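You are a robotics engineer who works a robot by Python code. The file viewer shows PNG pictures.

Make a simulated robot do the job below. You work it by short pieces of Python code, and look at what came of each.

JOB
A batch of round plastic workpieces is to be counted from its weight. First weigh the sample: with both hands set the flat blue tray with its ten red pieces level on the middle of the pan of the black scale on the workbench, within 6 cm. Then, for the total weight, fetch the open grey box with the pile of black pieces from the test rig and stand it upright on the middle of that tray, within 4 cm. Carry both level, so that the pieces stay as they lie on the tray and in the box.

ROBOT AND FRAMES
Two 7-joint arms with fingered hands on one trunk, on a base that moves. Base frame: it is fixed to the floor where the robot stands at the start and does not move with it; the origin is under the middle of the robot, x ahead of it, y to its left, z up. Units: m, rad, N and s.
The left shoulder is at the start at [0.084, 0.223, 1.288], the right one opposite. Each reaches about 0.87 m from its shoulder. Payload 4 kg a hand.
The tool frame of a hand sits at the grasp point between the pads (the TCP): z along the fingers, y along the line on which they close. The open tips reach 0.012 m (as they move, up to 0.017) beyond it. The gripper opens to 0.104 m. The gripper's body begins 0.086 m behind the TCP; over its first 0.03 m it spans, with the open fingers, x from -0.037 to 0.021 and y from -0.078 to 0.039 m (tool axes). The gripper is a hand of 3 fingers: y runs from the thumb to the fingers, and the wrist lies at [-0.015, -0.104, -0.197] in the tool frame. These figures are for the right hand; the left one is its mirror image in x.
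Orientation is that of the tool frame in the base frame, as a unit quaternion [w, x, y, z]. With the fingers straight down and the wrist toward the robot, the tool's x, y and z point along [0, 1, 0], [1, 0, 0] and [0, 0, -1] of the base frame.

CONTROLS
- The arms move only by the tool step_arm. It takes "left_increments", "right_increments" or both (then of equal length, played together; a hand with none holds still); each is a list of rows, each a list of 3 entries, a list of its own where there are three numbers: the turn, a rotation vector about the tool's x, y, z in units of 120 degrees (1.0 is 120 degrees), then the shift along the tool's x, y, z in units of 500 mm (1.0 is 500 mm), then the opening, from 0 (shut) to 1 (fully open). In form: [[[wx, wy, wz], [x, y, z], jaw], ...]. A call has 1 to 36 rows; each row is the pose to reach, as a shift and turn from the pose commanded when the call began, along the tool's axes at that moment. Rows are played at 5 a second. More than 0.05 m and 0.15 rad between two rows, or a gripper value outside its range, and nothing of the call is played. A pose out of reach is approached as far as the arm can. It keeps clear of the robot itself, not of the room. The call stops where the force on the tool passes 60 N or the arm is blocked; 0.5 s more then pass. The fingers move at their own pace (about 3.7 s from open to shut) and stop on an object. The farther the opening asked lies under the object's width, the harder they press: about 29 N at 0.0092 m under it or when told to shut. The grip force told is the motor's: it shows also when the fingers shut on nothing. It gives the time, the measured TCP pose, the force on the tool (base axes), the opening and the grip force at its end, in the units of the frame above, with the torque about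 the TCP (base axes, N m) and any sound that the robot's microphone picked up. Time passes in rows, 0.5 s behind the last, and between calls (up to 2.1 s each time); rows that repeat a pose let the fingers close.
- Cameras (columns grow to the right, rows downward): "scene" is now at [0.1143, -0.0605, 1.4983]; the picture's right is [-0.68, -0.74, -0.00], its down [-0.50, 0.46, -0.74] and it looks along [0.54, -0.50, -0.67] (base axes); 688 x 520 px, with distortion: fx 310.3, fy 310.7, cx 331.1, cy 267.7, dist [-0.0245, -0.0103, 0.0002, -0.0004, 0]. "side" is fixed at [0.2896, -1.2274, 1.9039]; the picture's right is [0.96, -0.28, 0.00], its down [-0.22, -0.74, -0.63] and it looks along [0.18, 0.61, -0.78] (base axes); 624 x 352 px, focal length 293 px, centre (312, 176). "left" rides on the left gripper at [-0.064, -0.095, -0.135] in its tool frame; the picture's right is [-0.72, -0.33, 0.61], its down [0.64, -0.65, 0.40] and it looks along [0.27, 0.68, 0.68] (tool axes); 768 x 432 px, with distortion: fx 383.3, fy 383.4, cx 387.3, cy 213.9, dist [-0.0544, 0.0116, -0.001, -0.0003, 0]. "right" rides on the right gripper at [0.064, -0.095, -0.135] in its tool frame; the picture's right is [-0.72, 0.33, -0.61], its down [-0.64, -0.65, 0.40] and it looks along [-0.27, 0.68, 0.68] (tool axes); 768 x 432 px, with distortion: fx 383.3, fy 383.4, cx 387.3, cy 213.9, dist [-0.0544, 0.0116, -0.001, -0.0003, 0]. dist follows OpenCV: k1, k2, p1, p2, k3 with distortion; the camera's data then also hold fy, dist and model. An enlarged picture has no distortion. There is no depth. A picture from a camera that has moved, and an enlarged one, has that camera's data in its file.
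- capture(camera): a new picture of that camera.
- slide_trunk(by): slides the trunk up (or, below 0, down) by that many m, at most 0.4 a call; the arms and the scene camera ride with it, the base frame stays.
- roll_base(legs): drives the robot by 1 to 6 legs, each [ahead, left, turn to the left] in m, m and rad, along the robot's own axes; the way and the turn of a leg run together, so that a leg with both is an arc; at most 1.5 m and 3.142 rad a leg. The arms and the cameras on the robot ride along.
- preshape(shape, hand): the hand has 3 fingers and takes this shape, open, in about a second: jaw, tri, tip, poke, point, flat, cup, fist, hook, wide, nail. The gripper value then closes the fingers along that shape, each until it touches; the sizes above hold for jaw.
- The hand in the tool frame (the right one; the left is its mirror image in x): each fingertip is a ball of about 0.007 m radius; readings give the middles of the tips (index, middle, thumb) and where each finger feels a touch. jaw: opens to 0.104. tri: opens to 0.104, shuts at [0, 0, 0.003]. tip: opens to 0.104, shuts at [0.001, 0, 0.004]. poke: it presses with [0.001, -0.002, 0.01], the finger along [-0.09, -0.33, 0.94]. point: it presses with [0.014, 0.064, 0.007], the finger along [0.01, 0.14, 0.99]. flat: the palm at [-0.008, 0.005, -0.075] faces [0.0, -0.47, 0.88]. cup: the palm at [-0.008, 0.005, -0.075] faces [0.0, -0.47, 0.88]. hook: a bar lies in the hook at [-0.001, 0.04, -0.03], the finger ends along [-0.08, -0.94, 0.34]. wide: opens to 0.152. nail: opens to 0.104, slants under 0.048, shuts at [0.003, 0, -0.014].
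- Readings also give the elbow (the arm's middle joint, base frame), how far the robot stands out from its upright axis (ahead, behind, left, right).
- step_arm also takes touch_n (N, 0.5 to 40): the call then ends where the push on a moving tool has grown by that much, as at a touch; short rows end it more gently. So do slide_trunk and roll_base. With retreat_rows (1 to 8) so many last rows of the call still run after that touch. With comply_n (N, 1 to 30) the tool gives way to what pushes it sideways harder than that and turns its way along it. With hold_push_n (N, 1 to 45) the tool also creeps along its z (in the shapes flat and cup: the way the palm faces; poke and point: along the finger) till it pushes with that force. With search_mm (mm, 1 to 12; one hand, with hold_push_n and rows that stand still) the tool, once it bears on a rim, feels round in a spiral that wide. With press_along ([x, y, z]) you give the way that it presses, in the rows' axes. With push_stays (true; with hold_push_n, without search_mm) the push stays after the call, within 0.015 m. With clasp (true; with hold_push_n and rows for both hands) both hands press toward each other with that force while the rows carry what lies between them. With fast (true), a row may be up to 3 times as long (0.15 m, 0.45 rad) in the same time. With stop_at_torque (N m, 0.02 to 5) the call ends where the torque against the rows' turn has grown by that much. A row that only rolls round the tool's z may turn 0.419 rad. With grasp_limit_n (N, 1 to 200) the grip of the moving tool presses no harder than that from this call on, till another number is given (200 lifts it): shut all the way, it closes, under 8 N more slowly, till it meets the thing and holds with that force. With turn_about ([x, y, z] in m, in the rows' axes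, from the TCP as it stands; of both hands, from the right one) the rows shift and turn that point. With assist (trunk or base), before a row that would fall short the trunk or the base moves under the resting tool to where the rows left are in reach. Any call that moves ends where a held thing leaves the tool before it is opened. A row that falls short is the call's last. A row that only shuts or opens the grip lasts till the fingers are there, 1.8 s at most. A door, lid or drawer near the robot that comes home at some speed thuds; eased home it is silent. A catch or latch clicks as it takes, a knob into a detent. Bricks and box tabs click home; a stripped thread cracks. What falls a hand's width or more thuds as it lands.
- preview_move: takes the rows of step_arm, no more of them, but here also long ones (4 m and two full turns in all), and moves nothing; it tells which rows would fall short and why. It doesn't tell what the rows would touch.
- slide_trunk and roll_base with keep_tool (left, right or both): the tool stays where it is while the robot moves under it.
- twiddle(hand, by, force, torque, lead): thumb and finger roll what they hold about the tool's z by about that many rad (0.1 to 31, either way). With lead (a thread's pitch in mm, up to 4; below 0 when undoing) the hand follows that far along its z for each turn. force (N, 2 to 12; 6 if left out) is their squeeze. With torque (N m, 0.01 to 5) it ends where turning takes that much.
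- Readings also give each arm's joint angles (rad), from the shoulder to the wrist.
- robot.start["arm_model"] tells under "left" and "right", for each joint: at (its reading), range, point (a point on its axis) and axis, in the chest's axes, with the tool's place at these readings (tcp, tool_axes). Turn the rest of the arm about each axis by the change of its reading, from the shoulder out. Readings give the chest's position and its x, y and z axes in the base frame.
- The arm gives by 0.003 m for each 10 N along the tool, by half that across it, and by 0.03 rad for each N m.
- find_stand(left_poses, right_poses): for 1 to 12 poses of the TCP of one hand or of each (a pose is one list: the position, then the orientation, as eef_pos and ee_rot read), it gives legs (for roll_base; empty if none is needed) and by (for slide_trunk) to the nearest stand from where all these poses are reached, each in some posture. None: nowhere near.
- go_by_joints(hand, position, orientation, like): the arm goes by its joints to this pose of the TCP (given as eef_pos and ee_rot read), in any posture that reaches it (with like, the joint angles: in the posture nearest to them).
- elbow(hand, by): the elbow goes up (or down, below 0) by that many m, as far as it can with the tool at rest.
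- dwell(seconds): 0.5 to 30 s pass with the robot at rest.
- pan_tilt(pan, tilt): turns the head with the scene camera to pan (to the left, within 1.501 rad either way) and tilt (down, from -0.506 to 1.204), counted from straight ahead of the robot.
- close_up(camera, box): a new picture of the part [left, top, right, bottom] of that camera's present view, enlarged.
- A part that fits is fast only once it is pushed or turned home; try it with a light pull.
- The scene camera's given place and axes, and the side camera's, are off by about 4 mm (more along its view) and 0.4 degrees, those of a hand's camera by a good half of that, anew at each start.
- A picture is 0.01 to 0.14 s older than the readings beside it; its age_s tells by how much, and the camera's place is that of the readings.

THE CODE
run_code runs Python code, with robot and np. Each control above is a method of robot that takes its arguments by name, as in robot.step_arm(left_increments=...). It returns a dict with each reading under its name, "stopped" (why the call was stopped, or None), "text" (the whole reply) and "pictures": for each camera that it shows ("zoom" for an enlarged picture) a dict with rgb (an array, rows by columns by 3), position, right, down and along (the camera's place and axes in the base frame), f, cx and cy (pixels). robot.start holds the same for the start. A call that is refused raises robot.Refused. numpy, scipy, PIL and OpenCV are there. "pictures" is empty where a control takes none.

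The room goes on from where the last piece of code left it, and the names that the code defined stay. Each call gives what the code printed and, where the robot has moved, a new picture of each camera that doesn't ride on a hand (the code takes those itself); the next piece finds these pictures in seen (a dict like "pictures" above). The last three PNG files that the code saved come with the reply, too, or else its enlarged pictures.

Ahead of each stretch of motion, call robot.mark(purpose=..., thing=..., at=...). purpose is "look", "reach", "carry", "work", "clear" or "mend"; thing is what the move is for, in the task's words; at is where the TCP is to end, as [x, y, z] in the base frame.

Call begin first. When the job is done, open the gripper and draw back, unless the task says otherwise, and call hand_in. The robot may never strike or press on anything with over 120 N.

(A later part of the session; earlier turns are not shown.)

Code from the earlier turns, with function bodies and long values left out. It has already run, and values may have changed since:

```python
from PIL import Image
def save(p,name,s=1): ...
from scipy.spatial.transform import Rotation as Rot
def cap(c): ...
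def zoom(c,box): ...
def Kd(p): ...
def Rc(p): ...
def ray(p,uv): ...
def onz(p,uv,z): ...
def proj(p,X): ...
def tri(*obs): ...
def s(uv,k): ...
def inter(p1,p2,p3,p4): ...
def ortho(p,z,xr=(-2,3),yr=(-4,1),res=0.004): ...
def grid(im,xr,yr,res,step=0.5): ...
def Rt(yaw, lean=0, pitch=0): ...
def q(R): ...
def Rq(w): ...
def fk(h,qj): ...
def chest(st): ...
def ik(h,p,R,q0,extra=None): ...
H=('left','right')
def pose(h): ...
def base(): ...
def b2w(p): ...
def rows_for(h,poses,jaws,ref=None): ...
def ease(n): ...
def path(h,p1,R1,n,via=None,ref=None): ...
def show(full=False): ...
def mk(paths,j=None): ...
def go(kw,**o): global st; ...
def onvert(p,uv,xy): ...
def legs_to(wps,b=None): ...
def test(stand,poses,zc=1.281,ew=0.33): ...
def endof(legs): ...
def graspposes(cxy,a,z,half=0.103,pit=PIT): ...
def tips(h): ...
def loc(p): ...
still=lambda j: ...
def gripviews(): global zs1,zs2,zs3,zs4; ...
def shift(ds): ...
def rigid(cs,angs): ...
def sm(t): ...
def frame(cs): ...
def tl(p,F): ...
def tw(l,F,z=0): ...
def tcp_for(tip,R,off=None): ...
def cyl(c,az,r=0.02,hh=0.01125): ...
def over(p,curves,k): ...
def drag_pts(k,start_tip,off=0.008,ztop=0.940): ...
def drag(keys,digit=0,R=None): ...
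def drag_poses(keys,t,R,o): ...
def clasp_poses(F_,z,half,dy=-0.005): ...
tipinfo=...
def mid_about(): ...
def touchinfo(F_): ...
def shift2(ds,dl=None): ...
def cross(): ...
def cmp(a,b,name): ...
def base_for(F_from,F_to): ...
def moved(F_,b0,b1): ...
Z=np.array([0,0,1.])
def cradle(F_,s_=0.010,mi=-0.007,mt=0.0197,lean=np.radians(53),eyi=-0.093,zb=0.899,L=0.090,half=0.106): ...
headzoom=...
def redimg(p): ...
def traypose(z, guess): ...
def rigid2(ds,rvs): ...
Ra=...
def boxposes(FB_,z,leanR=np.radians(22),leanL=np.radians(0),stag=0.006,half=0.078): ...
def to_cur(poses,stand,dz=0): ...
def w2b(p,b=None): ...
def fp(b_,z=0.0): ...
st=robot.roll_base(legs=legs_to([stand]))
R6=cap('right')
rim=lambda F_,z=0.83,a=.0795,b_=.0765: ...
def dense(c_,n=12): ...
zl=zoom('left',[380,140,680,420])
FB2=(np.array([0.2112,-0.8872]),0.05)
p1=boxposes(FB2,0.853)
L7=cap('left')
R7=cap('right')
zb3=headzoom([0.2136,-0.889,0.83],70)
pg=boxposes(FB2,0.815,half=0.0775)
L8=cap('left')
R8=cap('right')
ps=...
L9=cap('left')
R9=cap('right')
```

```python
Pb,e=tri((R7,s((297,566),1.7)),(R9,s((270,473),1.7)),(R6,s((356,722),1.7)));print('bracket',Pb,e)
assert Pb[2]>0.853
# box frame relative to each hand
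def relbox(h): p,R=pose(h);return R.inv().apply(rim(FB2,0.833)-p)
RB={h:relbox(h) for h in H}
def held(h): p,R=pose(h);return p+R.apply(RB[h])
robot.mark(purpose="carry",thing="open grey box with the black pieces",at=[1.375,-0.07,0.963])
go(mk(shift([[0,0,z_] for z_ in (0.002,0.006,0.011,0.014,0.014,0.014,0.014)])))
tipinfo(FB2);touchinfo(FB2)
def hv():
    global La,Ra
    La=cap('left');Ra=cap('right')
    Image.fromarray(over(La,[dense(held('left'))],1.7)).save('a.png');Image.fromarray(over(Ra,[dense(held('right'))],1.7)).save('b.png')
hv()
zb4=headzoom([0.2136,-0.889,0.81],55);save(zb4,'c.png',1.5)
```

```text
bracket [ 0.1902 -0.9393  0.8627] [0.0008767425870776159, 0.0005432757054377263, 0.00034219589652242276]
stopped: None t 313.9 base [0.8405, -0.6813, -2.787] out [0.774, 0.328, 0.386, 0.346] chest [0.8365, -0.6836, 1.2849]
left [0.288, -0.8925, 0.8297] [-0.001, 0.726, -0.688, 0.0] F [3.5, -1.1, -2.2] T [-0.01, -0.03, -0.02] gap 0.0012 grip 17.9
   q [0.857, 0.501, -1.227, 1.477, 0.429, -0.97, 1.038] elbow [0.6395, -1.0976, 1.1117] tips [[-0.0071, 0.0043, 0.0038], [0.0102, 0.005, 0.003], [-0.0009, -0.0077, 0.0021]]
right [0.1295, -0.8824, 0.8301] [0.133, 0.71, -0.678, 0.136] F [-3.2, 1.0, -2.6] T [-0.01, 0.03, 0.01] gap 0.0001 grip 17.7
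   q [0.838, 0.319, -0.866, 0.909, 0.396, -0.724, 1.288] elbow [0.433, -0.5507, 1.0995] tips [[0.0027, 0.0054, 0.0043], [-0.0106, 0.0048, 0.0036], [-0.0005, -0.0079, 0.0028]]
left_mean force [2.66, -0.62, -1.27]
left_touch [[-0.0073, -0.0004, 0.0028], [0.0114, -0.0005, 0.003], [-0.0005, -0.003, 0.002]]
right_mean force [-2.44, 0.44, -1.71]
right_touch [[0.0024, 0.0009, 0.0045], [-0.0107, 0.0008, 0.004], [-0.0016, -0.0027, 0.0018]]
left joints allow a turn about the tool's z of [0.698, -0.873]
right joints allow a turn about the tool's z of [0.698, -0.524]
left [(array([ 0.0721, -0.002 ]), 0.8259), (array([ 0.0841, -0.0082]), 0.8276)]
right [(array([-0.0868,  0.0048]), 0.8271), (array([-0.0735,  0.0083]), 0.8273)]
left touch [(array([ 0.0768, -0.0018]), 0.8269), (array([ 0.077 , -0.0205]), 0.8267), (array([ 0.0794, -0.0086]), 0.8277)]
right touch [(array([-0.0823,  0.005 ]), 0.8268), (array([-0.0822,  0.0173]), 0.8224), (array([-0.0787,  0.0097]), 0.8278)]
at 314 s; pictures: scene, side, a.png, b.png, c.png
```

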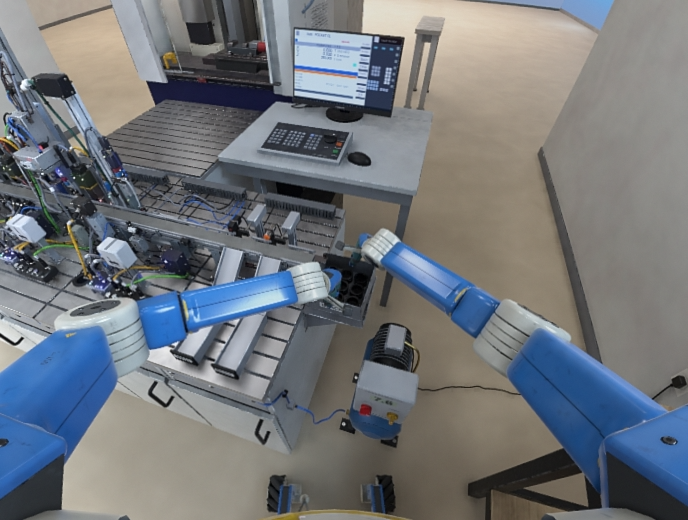

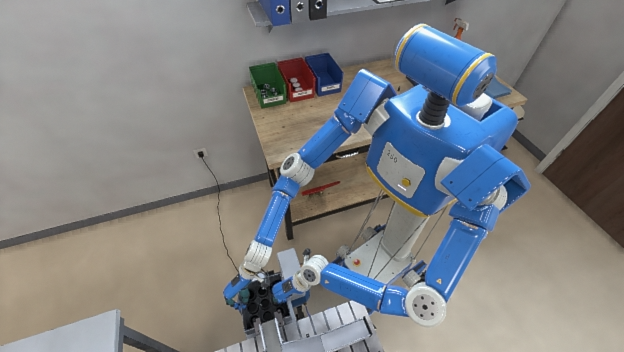

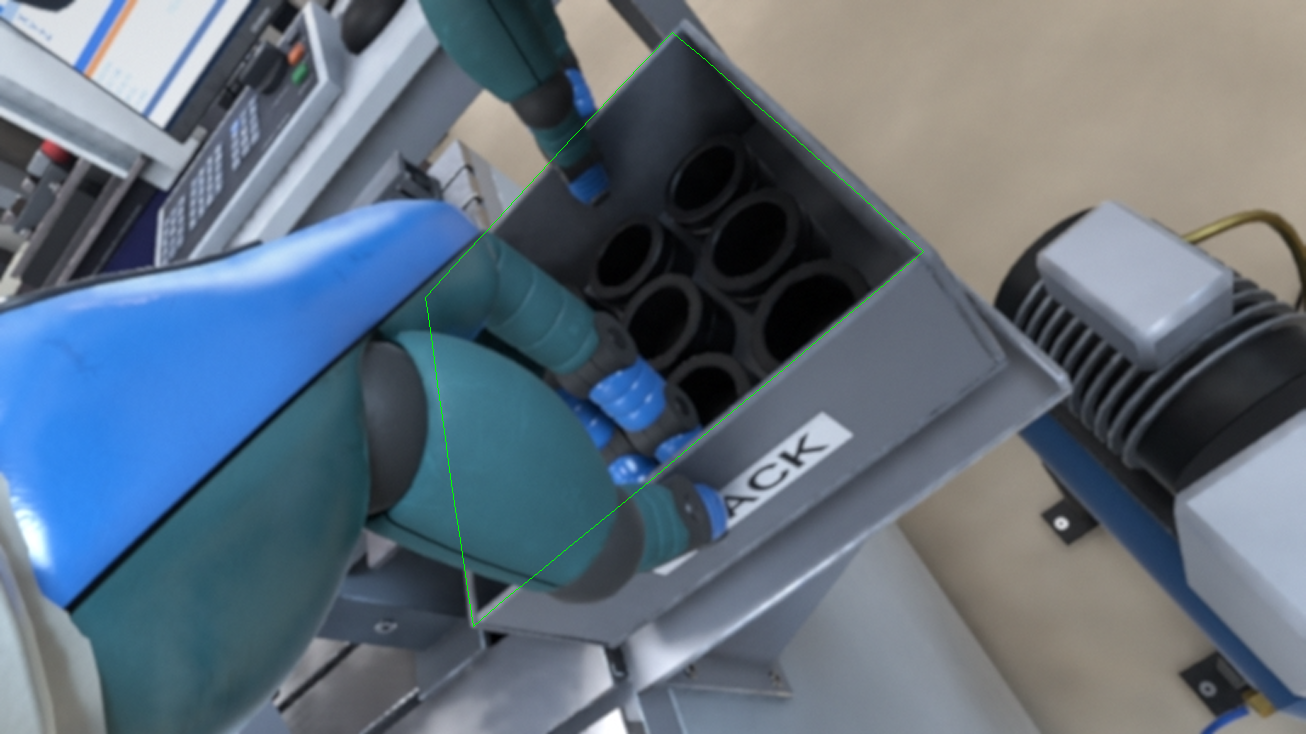

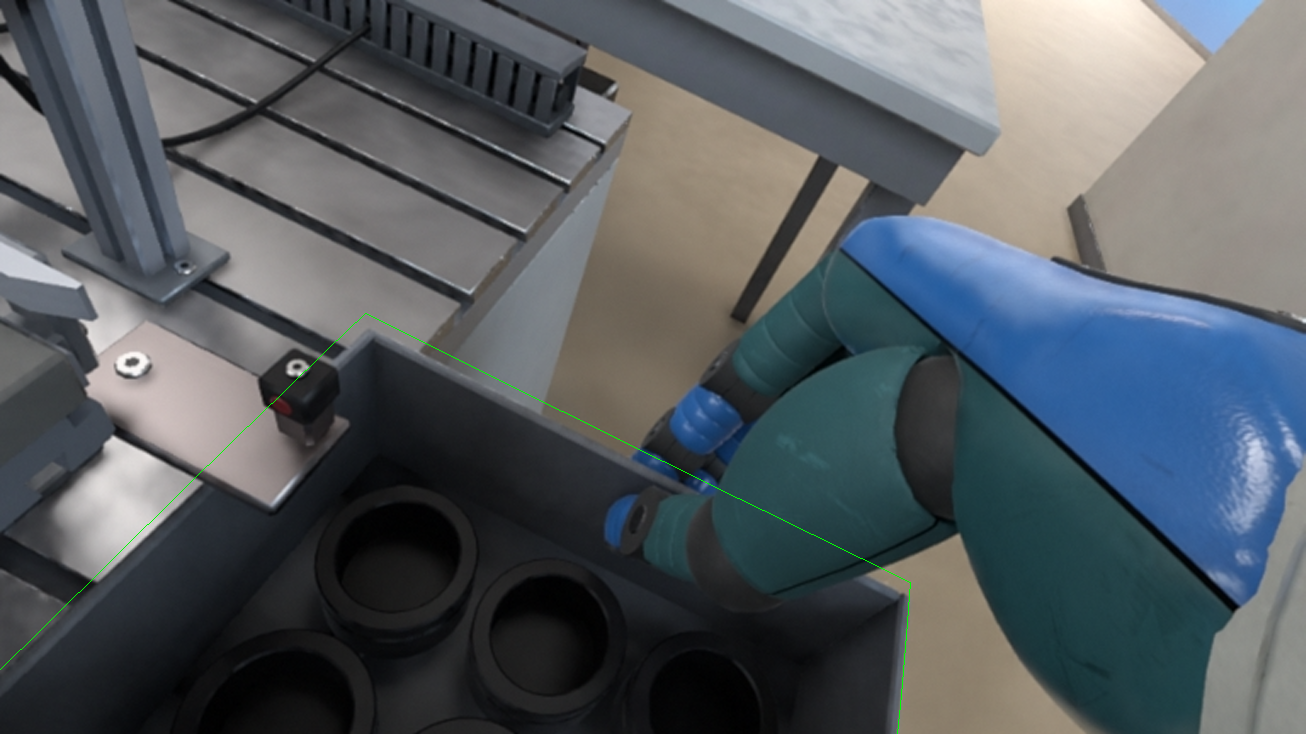

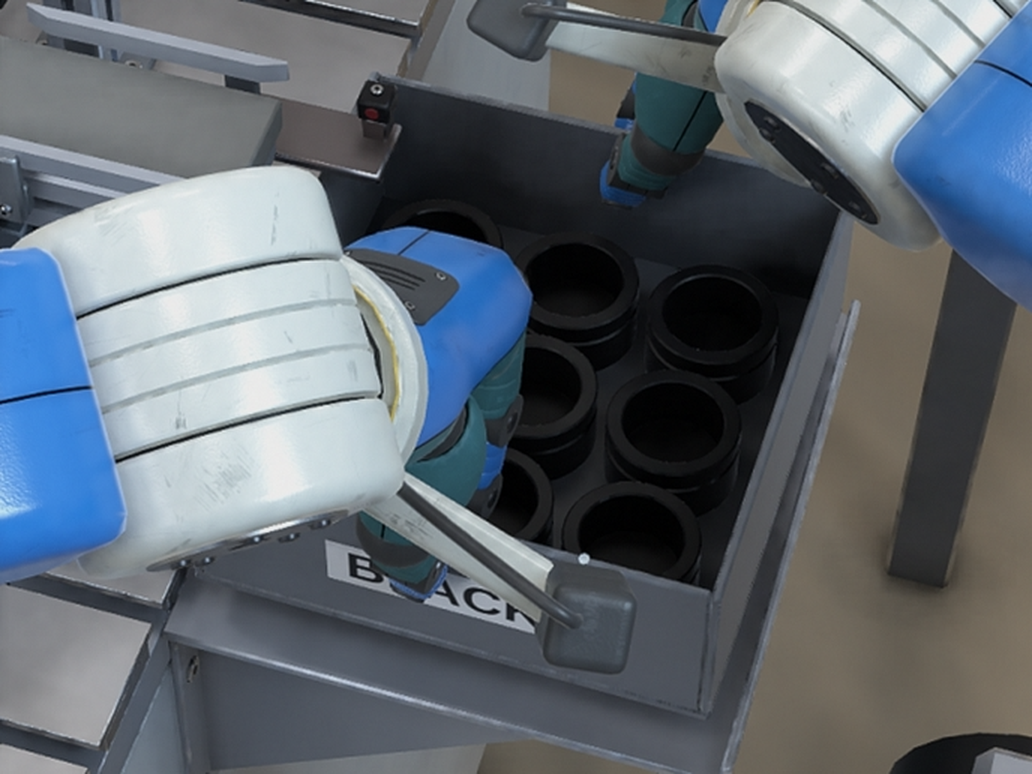

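```python
ey=np.array([-np.sin(0.05),np.cos(0.05),0])
N=26;ds=[]
for i in range(1,N+1):
    u=i/N
    y_=0.075*sm(min(u/0.5,1));z_=0.002*min(u/0.1,1)+0.205*sm(max((u-0.3)/0.7,0))
    ds.append(ey*y_+Z*z_)
ds+= [ds[-1]]*2
print(np.round(np.array(ds)[:14,1:]*1000).tolist())
kw=mk(shift(ds));pv=robot.preview_move(**kw)['text'];print(pv[:80])
if pv.startswith('every row'):
    go(kw);hv()
    zb5=headzoom(held('left')[:4].mean(0)-[0,0,0.02],70);save(zb5,'c.png',1.5)
```

```text
[[1.0, 1.0], [5.0, 2.0], [10.0, 2.0], [17.0, 2.0], [25.0, 2.0], [33.0, 2.0], [42.0, 2.0], [50.0, 2.0], [58.0, 5.0], [65.0, 10.0], [70.0, 19.0], [74.0, 30.0], [75.0, 43.0], [75.0, 57.0]]
every row is in reach
left fingertips at the last pose, as now bent (base frame)
stopped: None t 319.6 base [0.8405, -0.6813, -2.787] out [0.751, 0.328, 0.343, 0.462] chest [0.8348, -0.6824, 1.2847]
left [0.284, -0.8134, 1.0376] [0.0, 0.725, -0.689, 0.001] F [4.5, -0.7, -1.2] T [0.0, -0.04, 0.02] gap 0.0013 grip 17.5
   q [1.129, 0.461, -1.044, 1.754, 0.661, -1.449, 1.068] elbow [0.576, -1.0802, 1.1849] tips [[-0.0071, 0.0043, 0.0038], [0.0102, 0.005, 0.003], [-0.0009, -0.0077, 0.0021]]
right [0.1279, -0.8074, 1.0368] [0.133, 0.71, -0.678, 0.136] F [-4.8, 0.2, -1.8] T [-0.03, 0.08, -0.01] gap 0.0001 grip 17.9
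   q [0.89, 0.719, -0.714, 1.538, 0.668, -1.176, 1.246] elbow [0.3941, -0.4414, 1.1605] tips [[0.0024, 0.0037, 0.0026], [-0.0115, 0.0046, 0.0039], [-0.002, -0.0088, 0.0025]]
left_mean force [4.15, -0.51, -1.36]
left_touch [[-0.007, -0.0001, 0.003], [0.0103, 0.0007, 0.0023], [-0.0018, -0.003, 0.002]]
right_mean force [-3.99, -0.05, -2.13]
right_touch [[0.0024, -0.0002, 0.0026], [-0.0115, 0.0, 0.0042], [-0.002, -0.0028, 0.0019]]
left joints allow a turn about the tool's z of [2.443, -0.698]
right joints allow a turn about the tool's z of [1.745, -1.92]
at 320 s; pictures: scene, side, a.png, b.png, c.png
```

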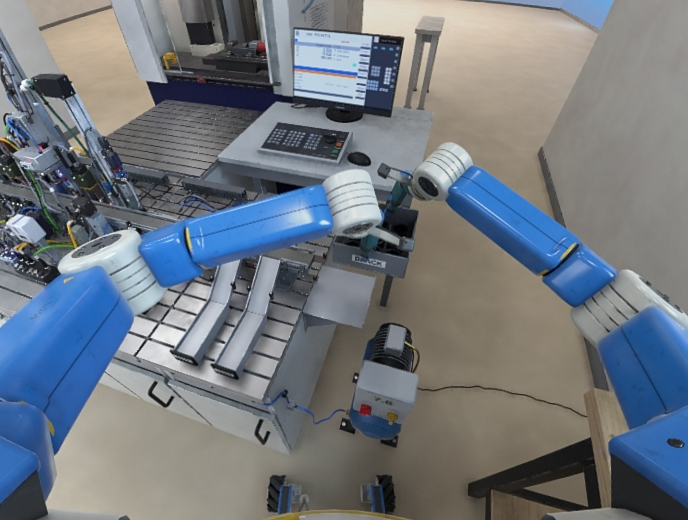

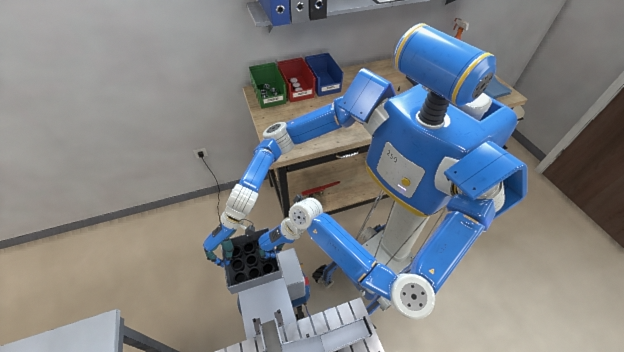

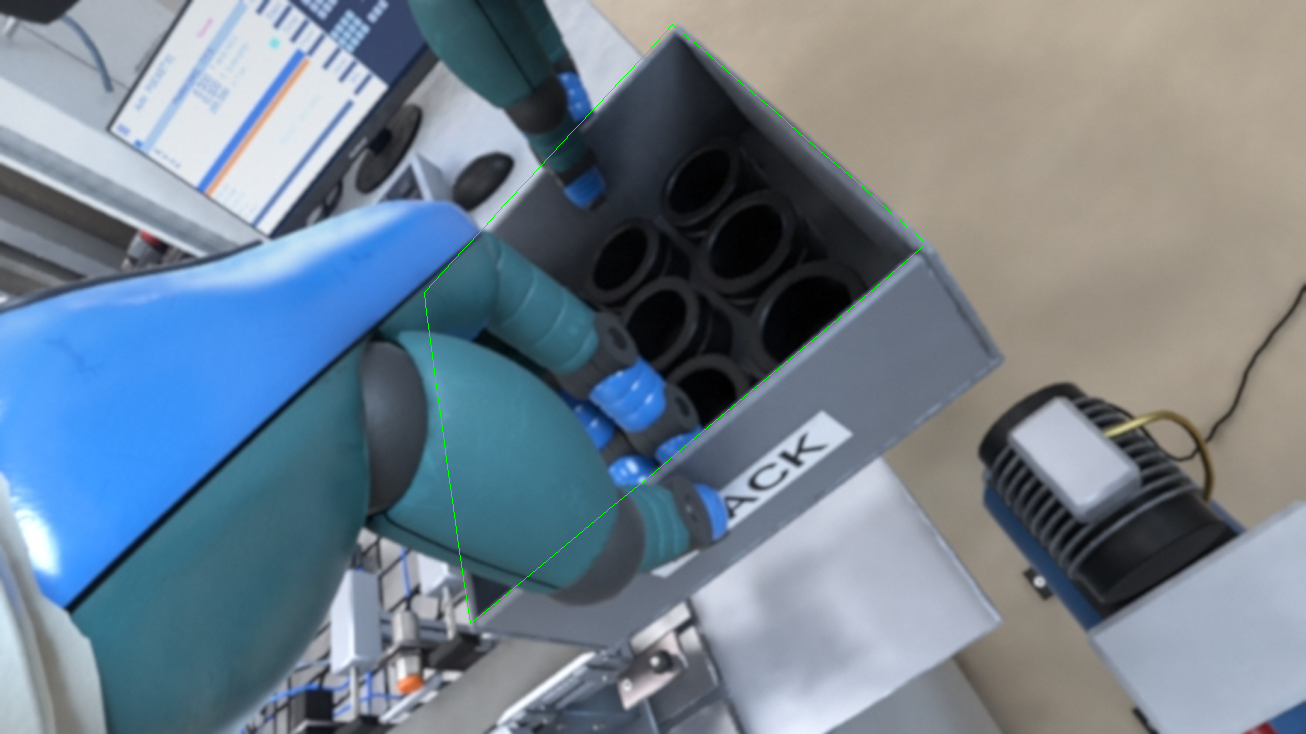

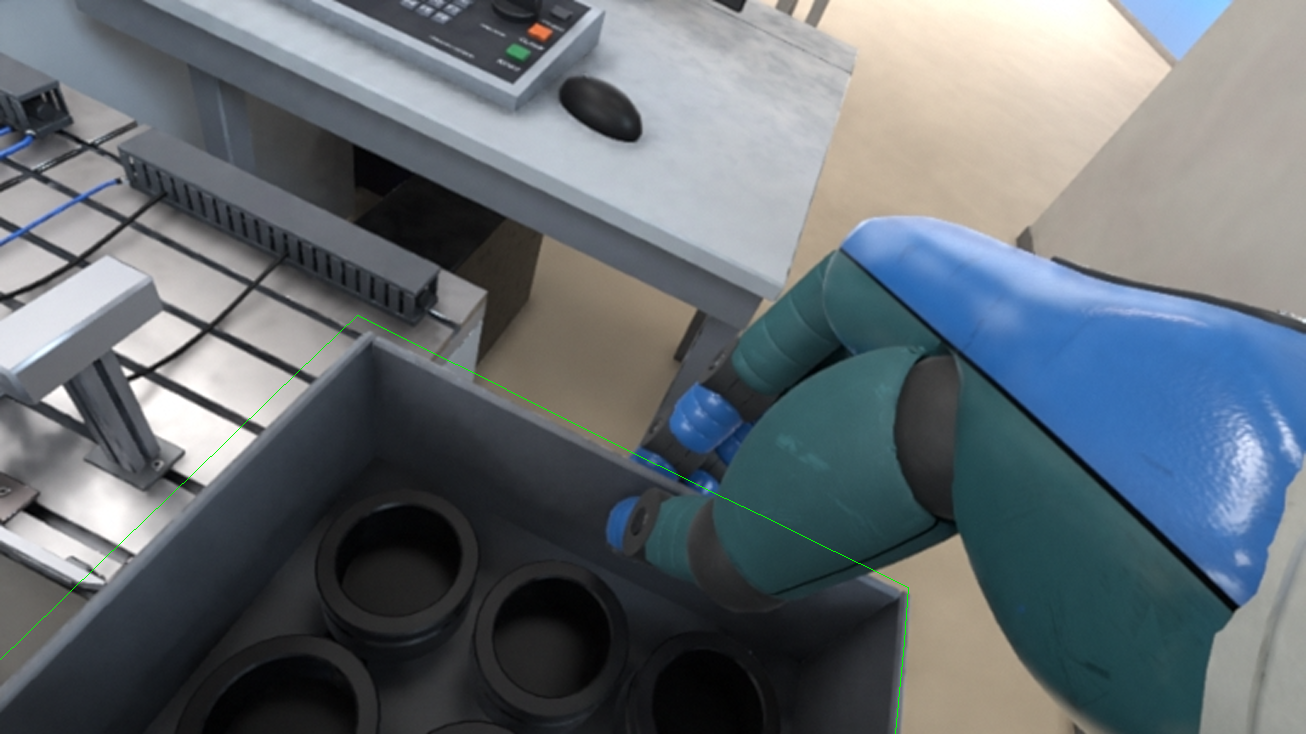

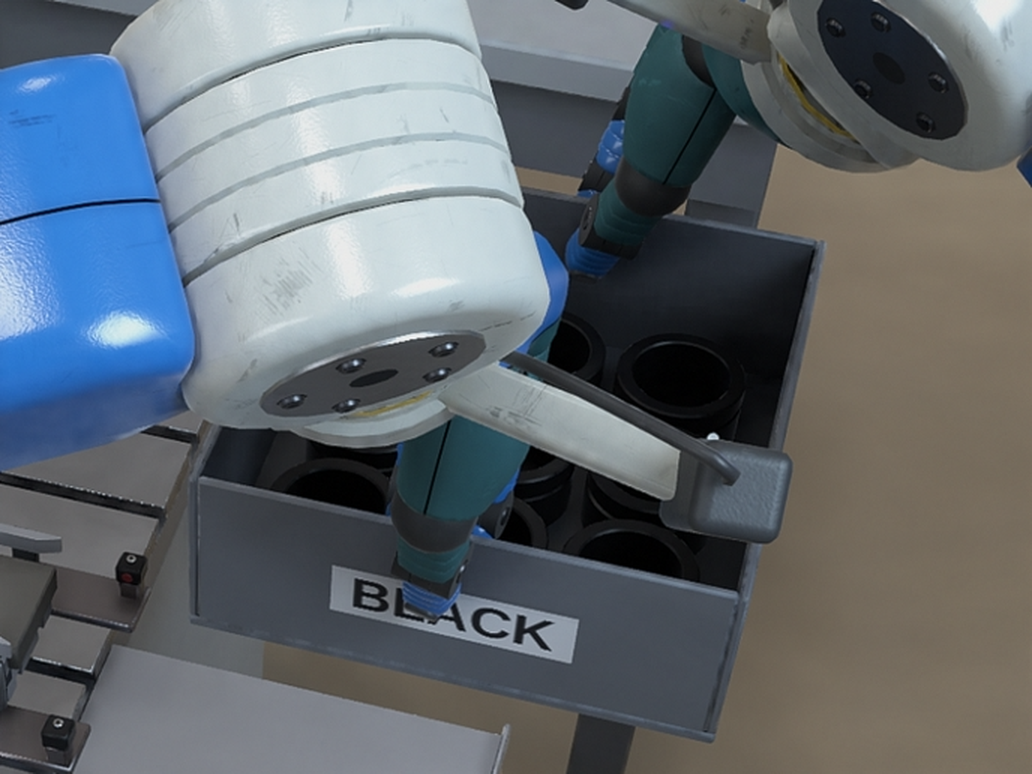

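```python
def FBnow():
    r_=(held('left')+held('right'))/2;c_=r_[:4].mean(0);d_=r_[0]+r_[3]-r_[1]-r_[2];return (c_[:2],np.arctan2(d_[1],d_[0])),c_[2]
Fn,zr_=FBnow();print(Fn,zr_)
FTh=(np.array([1.375,-0.070]),0.055)
goal=base_for(Fn,(FTh[0],FTh[1]-np.pi/2));print(goal,np.degrees(goal[2])%360)
wps=[[1.24,-0.78,np.radians(168)],goal]
lg=legs_to(wps);print(lg)
def sim(lg,n=8):
    b_=base().copy();out=[]
    for a,l,t in lg:
        for i in range(n*10):
            th=b_[2]+t/(n*20);b_=b_+[(np.cos(th)*a-np.sin(th)*l)/(n*10),(np.sin(th)*a+np.cos(th)*l)/(n*10),t/(n*10)]
            if i%10==9: out.append(b_.copy())
    return out
pts={'box':w2b([*Fn[0],0]),'rt':w2b(pose('right')[0]),'relb':w2b(st['right_elbow'])}
for b_ in sim(lg):
    Rz=Rot.from_euler('z',b_[2]);W=np.array([Rz.apply([x,y,0])[:2]+b_[:2] for x in (.31,-.31) for y in (.245,-.245)])
    print(np.round([b_[0],b_[1],np.degrees(b_[2])%360],2),'wheel ymax %.2f xmin %.2f'%(W[:,1].max(),W[:,0].min()),{k:np.round(Rz.apply(v)[:2]+b_[:2],2).tolist() for k,v in pts.items()})
```

```text
(array([ 0.2069, -0.8107]), np.float64(0.048612005088089376)) 1.0538715062569064
[np.float64(1.5084055851394258), np.float64(-0.7027203432471378), np.float64(-4.351408331882986)] 110.68266764504307
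[[-0.3965265866093031, 0.1291137387175667, -0.564032163829113], [-0.15984435243771566, -0.24353328954765227, -1.000376168053874]]
[  0.89  -0.68 196.28] wheel ymax -0.36 xmin 0.53 {'box': [0.25, -0.77], 'rt': [0.17, -0.76], 'relb': [0.46, -0.41]}
[  0.94  -0.68 192.24] wheel ymax -0.38 xmin 0.59 {'box': [0.3, -0.72], 'rt': [0.22, -0.71], 'relb': [0.54, -0.38]}
[  1.    -0.69 188.2 ] wheel ymax -0.40 xmin 0.65 {'box': [0.35, -0.69], 'rt': [0.27, -0.67], 'relb': [0.61, -0.36]}
[  1.05  -0.7  184.16] wheel ymax -0.44 xmin 0.72 {'box': [0.4, -0.65], 'rt': [0.33, -0.63], 'relb': [0.69, -0.35]}
[  1.1   -0.72 180.12] wheel ymax -0.47 xmin 0.79 {'box': [0.46, -0.62], 'rt': [0.39, -0.59], 'relb': [0.76, -0.34]}
[  1.15  -0.73 176.08] wheel ymax -0.47 xmin 0.82 {'box': [0.52, -0.59], 'rt': [0.44, -0.56], 'relb': [0.84, -0.33]}
[  1.19  -0.76 172.04] wheel ymax -0.47 xmin 0.85 {'box': [0.57, -0.57], 'rt': [0.51, -0.53], 'relb': [0.91, -0.33]}
[  1.24  -0.78 168.  ] wheel ymax -0.48 xmin 0.89 {'box': [0.64, -0.55], 'rt': [0.57, -0.51], 'relb': [0.99, -0.34]}
[  1.27  -0.76 160.84] wheel ymax -0.42 xmin 0.89 {'box': [0.7, -0.45], 'rt': [0.64, -0.4], 'relb': [1.08, -0.29]}
[  1.3   -0.74 153.67] wheel ymax -0.38 xmin 0.91 {'box': [0.77, -0.36], 'rt': [0.72, -0.3], 'relb': [1.17, -0.25]}
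[  1.33  -0.72 146.51] wheel ymax -0.34 xmin 0.94 {'box': [0.85, -0.28], 'rt': [0.81, -0.22], 'relb': [1.26, -0.22]}
[  1.36  -0.71 139.34] wheel ymax -0.32 xmin 0.97 {'box': [0.94, -0.22], 'rt': [0.91, -0.15], 'relb': [1.36, -0.2]}
[  1.4   -0.7  132.18] wheel ymax -0.30 xmin 1.01 {'box': [1.04, -0.16], 'rt': [1.02, -0.08], 'relb': [1.46, -0.2]}
[  1.44  -0.7  125.01] wheel ymax -0.30 xmin 1.06 {'box': [1.15, -0.12], 'rt': [1.13, -0.04], 'relb': [1.55, -0.2]}
[  1.47  -0.7  117.85] wheel ymax -0.31 xmin 1.11 {'box': [1.26, -0.09], 'rt': [1.25, -0.01], 'relb': [1.65, -0.22]}
[  1.51  -0.7  110.68] wheel ymax -0.33 xmin 1.17 {'box': [1.38, -0.07], 'rt': [1.38, 0.01], 'relb': [1.75, -0.25]}
at 320 s; pictures: none, as the robot has not moved
```

```python
robot.mark(purpose="carry",thing="open grey box with the black pieces",at=[1.375,-0.07,0.963])
st=robot.roll_base(legs=lg,touch_n=12);show();print(st['text'][:200])
hv();print(FBnow())
zb6=headzoom([1.375,-0.07,0.94],110);save(zb6,'c.png',1.5)
```

```text
stopped: None t 336.6 base [1.507, -0.7072, 1.936] out [0.751, 0.341, 0.342, 0.463] chest [1.5055, -0.7031, 1.2852]
left [1.3718, -0.1513, 1.0371] [-0.002, -0.027, 1.0, -0.003] F [-0.3, -4.2, -1.5] T [-0.03, 0.0, 0.03] gap 0.0008 grip 18.1
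   q [1.131, 0.459, -1.042, 1.751, 0.665, -1.45, 1.065] elbow [1.1051, -0.4499, 1.1866] tips [[-0.0064, 0.0043, 0.0031], [0.0102, 0.005, 0.003], [-0.0001, -0.0079, 0.0014]]
right [1.3767, 0.0036, 1.0369] [-0.191, -0.026, 0.981, -0.003] F [-0.5, 5.0, -2.1] T [0.01, 0.03, -0.02] gap 0.0001 grip 18.1
   q [0.892, 0.719, -0.714, 1.538, 0.67, -1.176, 1.246] elbow [1.7448, -0.2617, 1.1622] tips [[0.002, 0.0047, 0.0037], [-0.0115, 0.0046, 0.0039], [-0.0023, -0.007, 0.0019]]
left_touch [[-0.006, -0.0003, 0.0028], [0.0096, 0.0001, 0.0032], [-0.0012, -0.0027, 0.0019]]
right_touch [[0.0026, 0.0014, 0.0032], [-0.0126, 0.0011, 0.004], [-0.0019, -0.0021, 0.002]]
time: 336.6
left_eef_pos: [1.3718, -0.1513, 1.0371]
left_ee_rot: [-0.002, -0.027, 1.0, -0.003]
left_ft_force: [-0.3, -4.2, -1.5]
left_torque: [-0.03, 0.0, 0.03]
left_finger_gap: 0.0008
left_gripper_fo
((array([ 1.3742, -0.0748]), np.float64(-1.5171537585577894)), np.float64(1.0535084369584058))
at 337 s; pictures: scene, side, a.png, b.png, c.png
```

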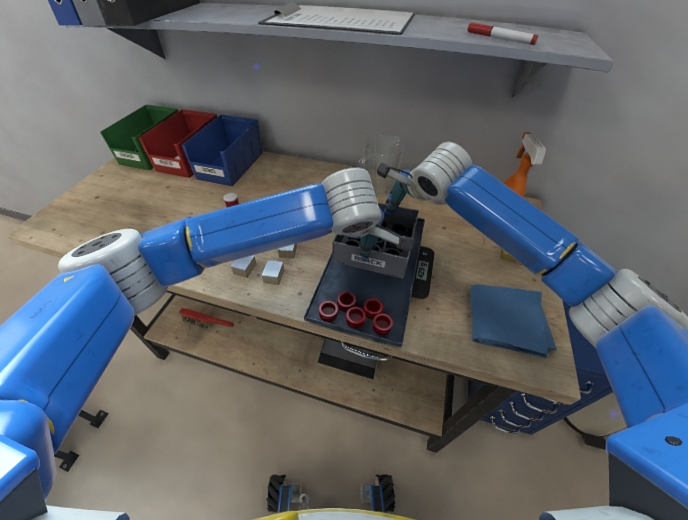

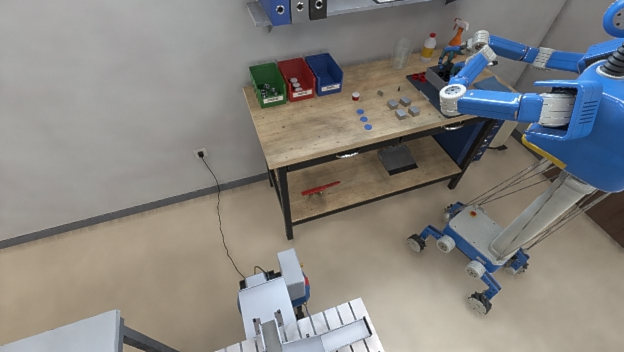

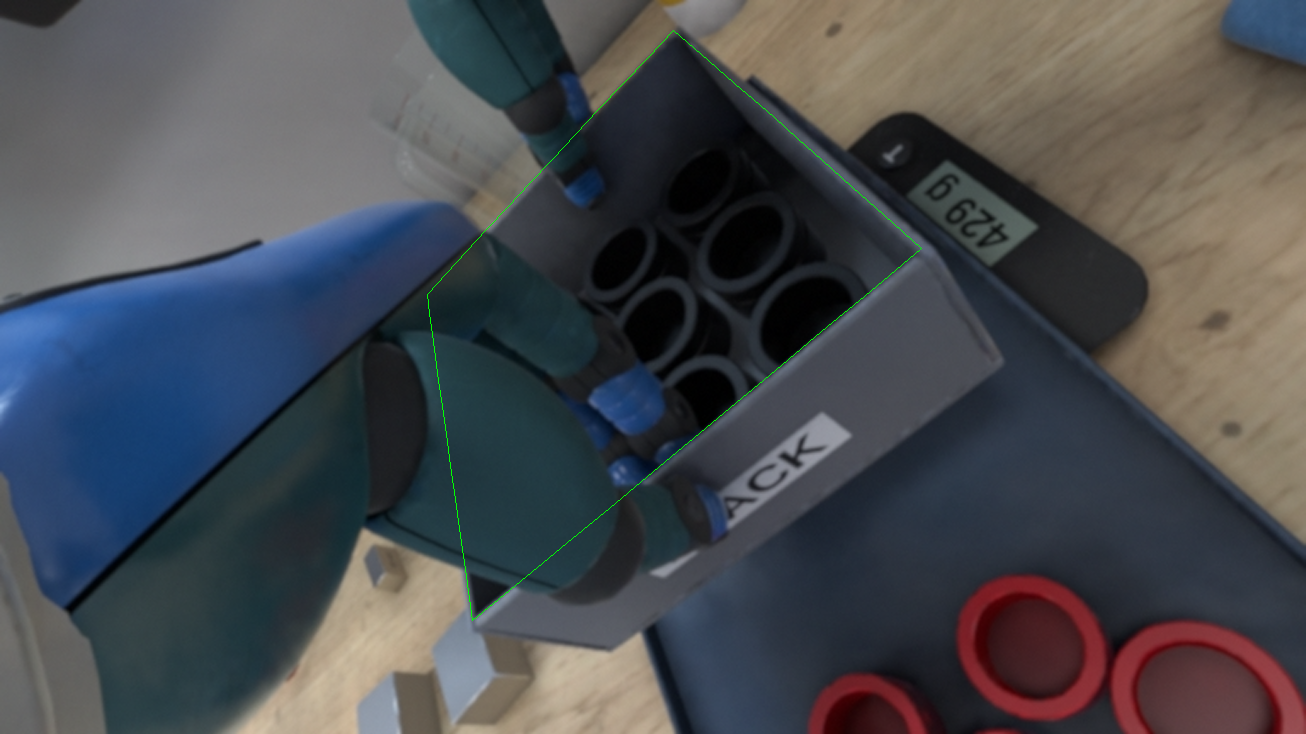

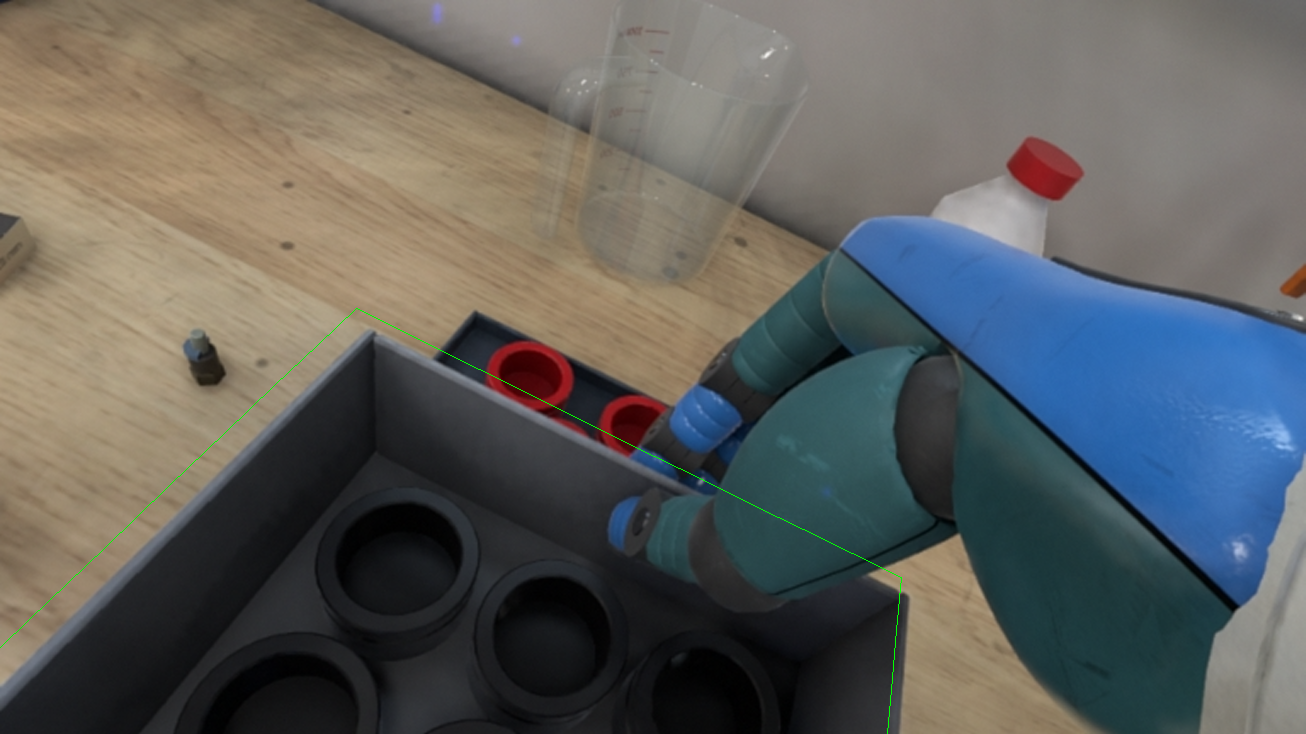

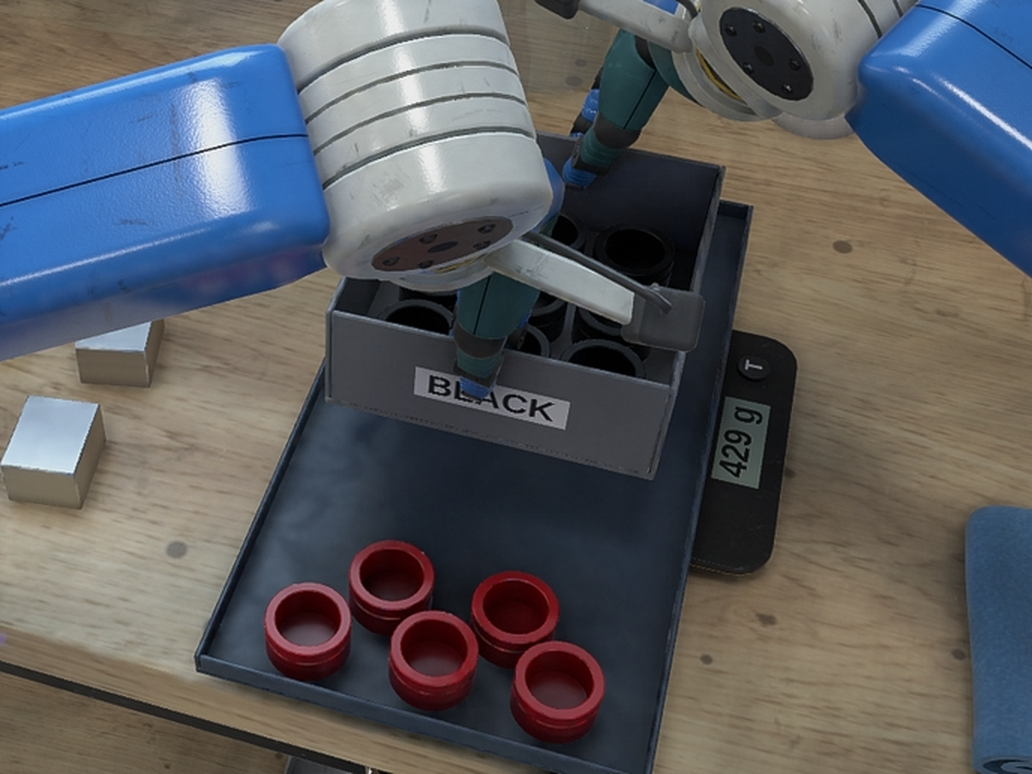

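```python
for n_,p_,uv,k in [('NL',zb6,(196,657),1.5),('FR',zb6,(753,206),1.5),('NR',zb6,(652,772),1.5),('FR L',La,(752,77),1.7),('R edge L',La,(1300,555),1.7),('L edge L',La,(676,730),1.7),('FL R',Ra,(475,311),1.7)]:
    print(n_,tl(onz(p_,s(uv,k),0.930),FTh))
print('red',tri((La,s((1032,647),1.7)),(zb6,s((391,571),1.5))),tl(onz(La,s((1032,647),1.7),0.943),FTh),tl(onz(zb6,s((391,571),1.5),0.943),FTh))
for n_,a,b_ in [('box NR top',(926,250),(674,388)),('NR bottom',(1002,363),(654,479)),('NL top',(476,627),(327,310)),('NL bottom',(610,650),(327,401)),('FR top',(676,30),(725,167))]:
    P,e=tri((La,s(a,1.7)),(zb6,s(b_,1.5)));print(n_,tl(P,FTh),round(P[2],4),np.round(e,4))
print([ (tl(p,FTh),round(p[2],4)) for p in held('left')[:4]])
```

```text
NL [-0.1046 -0.1972]
FR [0.1035 0.2033]
NR [ 0.1043 -0.1918]
FR L [0.1055 0.2053]
R edge L [ 0.1033 -0.1529]
L edge L [-0.1065 -0.0981]
FL R [-0.1013  0.195 ]
red (array([ 1.386 , -0.2143,  0.9611]), [0.030201592604326002, 0.030201592604325304]) [ 0.0313 -0.1396] [-0.0302 -0.1326]
box NR top [ 0.0752 -0.0891] 1.0596 [0.0005 0.0005]
NR bottom [ 0.0767 -0.0889] 1.0001 [0.0001 0.0001]
NL top [-0.0774 -0.0839] 1.0534 [0.0009 0.0009]
NL bottom [-0.0766 -0.0857] 0.9972 [0.0002 0.0002]
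FR top [0.0767 0.067 ] 1.0565 [0.0003 0.0003]
[(array([-0.0769, -0.0826]), np.float64(1.054)), (array([-0.0766,  0.0764]), np.float64(1.0533)), (array([0.0764, 0.0761]), np.float64(1.0529)), (array([ 0.0761, -0.0828]), np.float64(1.0536))]
at 337 s; pictures: none, as the robot has not moved
```

```python
steps=[0.002,0.004]+[0.005]*10+[0.004,0.003,0.0025,0.002,0.0015]+[0.0012]*11
zs_=np.cumsum(steps);print(zs_[-1],len(zs_))
ds=[np.array([0,0.003*min(z_/0.04,1),-z_]) for z_ in zs_]
go(mk(shift(ds)),touch_n=2.0)
print(FBnow());hv()
zb7=headzoom([1.375,-0.07,0.94],110);save(zb7,'c.png',1.5)
```

```text
0.08220000000000008 28
stopped: stopped in row 11 (left hand): the force on the tool changed by as much as was asked; the commanded pose now lies on the row's line, as far along as the tool got t 339.3 base [1.5069, -0.7072, 1.936] out [0.753, 0.341, 0.341, 0.456] chest [1.5052, -0.7035, 1.2853]
left [1.3725, -0.15, 0.994] [-0.002, -0.028, 1.0, -0.003] F [0.0, -3.3, -1.0] T [-0.01, -0.02, 0.03] gap 0.0007 grip 17.8
   q [1.07, 0.436, -1.087, 1.705, 0.593, -1.381, 1.068] elbow [1.1099, -0.4533, 1.1659] tips [[-0.0064, 0.0043, 0.0031], [0.0102, 0.005, 0.003], [-0.0001, -0.0079, 0.0014]]
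right [1.3766, 0.0064, 0.9961] [-0.191, -0.026, 0.981, -0.003] F [-0.4, 2.8, -1.8] T [0.05, 0.0, -0.01] gap 0.0001 grip 17.9
   q [0.841, 0.682, -0.733, 1.48, 0.62, -1.098, 1.237] elbow [1.739, -0.2695, 1.1464] tips [[0.0019, 0.0049, 0.0039], [-0.0115, 0.0046, 0.0039], [-0.0028, -0.0081, 0.002]]
left_touch [[-0.0056, 0.0009, 0.0025], [0.0099, 0.0, 0.0028], [-0.001, -0.0033, 0.0017]]
right_touch [[0.0021, 0.0006, 0.0027], [-0.0126, -0.0009, 0.0036], [-0.0016, -0.0027, 0.0016]]
left joints allow a turn about the tool's z of [2.269, -0.698]
right joints allow a turn about the tool's z of [1.571, -1.92]
stopped in row 11 (left hand) the force on the tool changed by as much as was asked; the commanded pose now lies on the row's line, as far along as the tool got
((array([ 1.3744, -0.0728]), np.float64(-1.5161545191519612)), np.float64(1.0115585839572077))
at 339 s; pictures: scene, side, a.png, b.png, c.png
```

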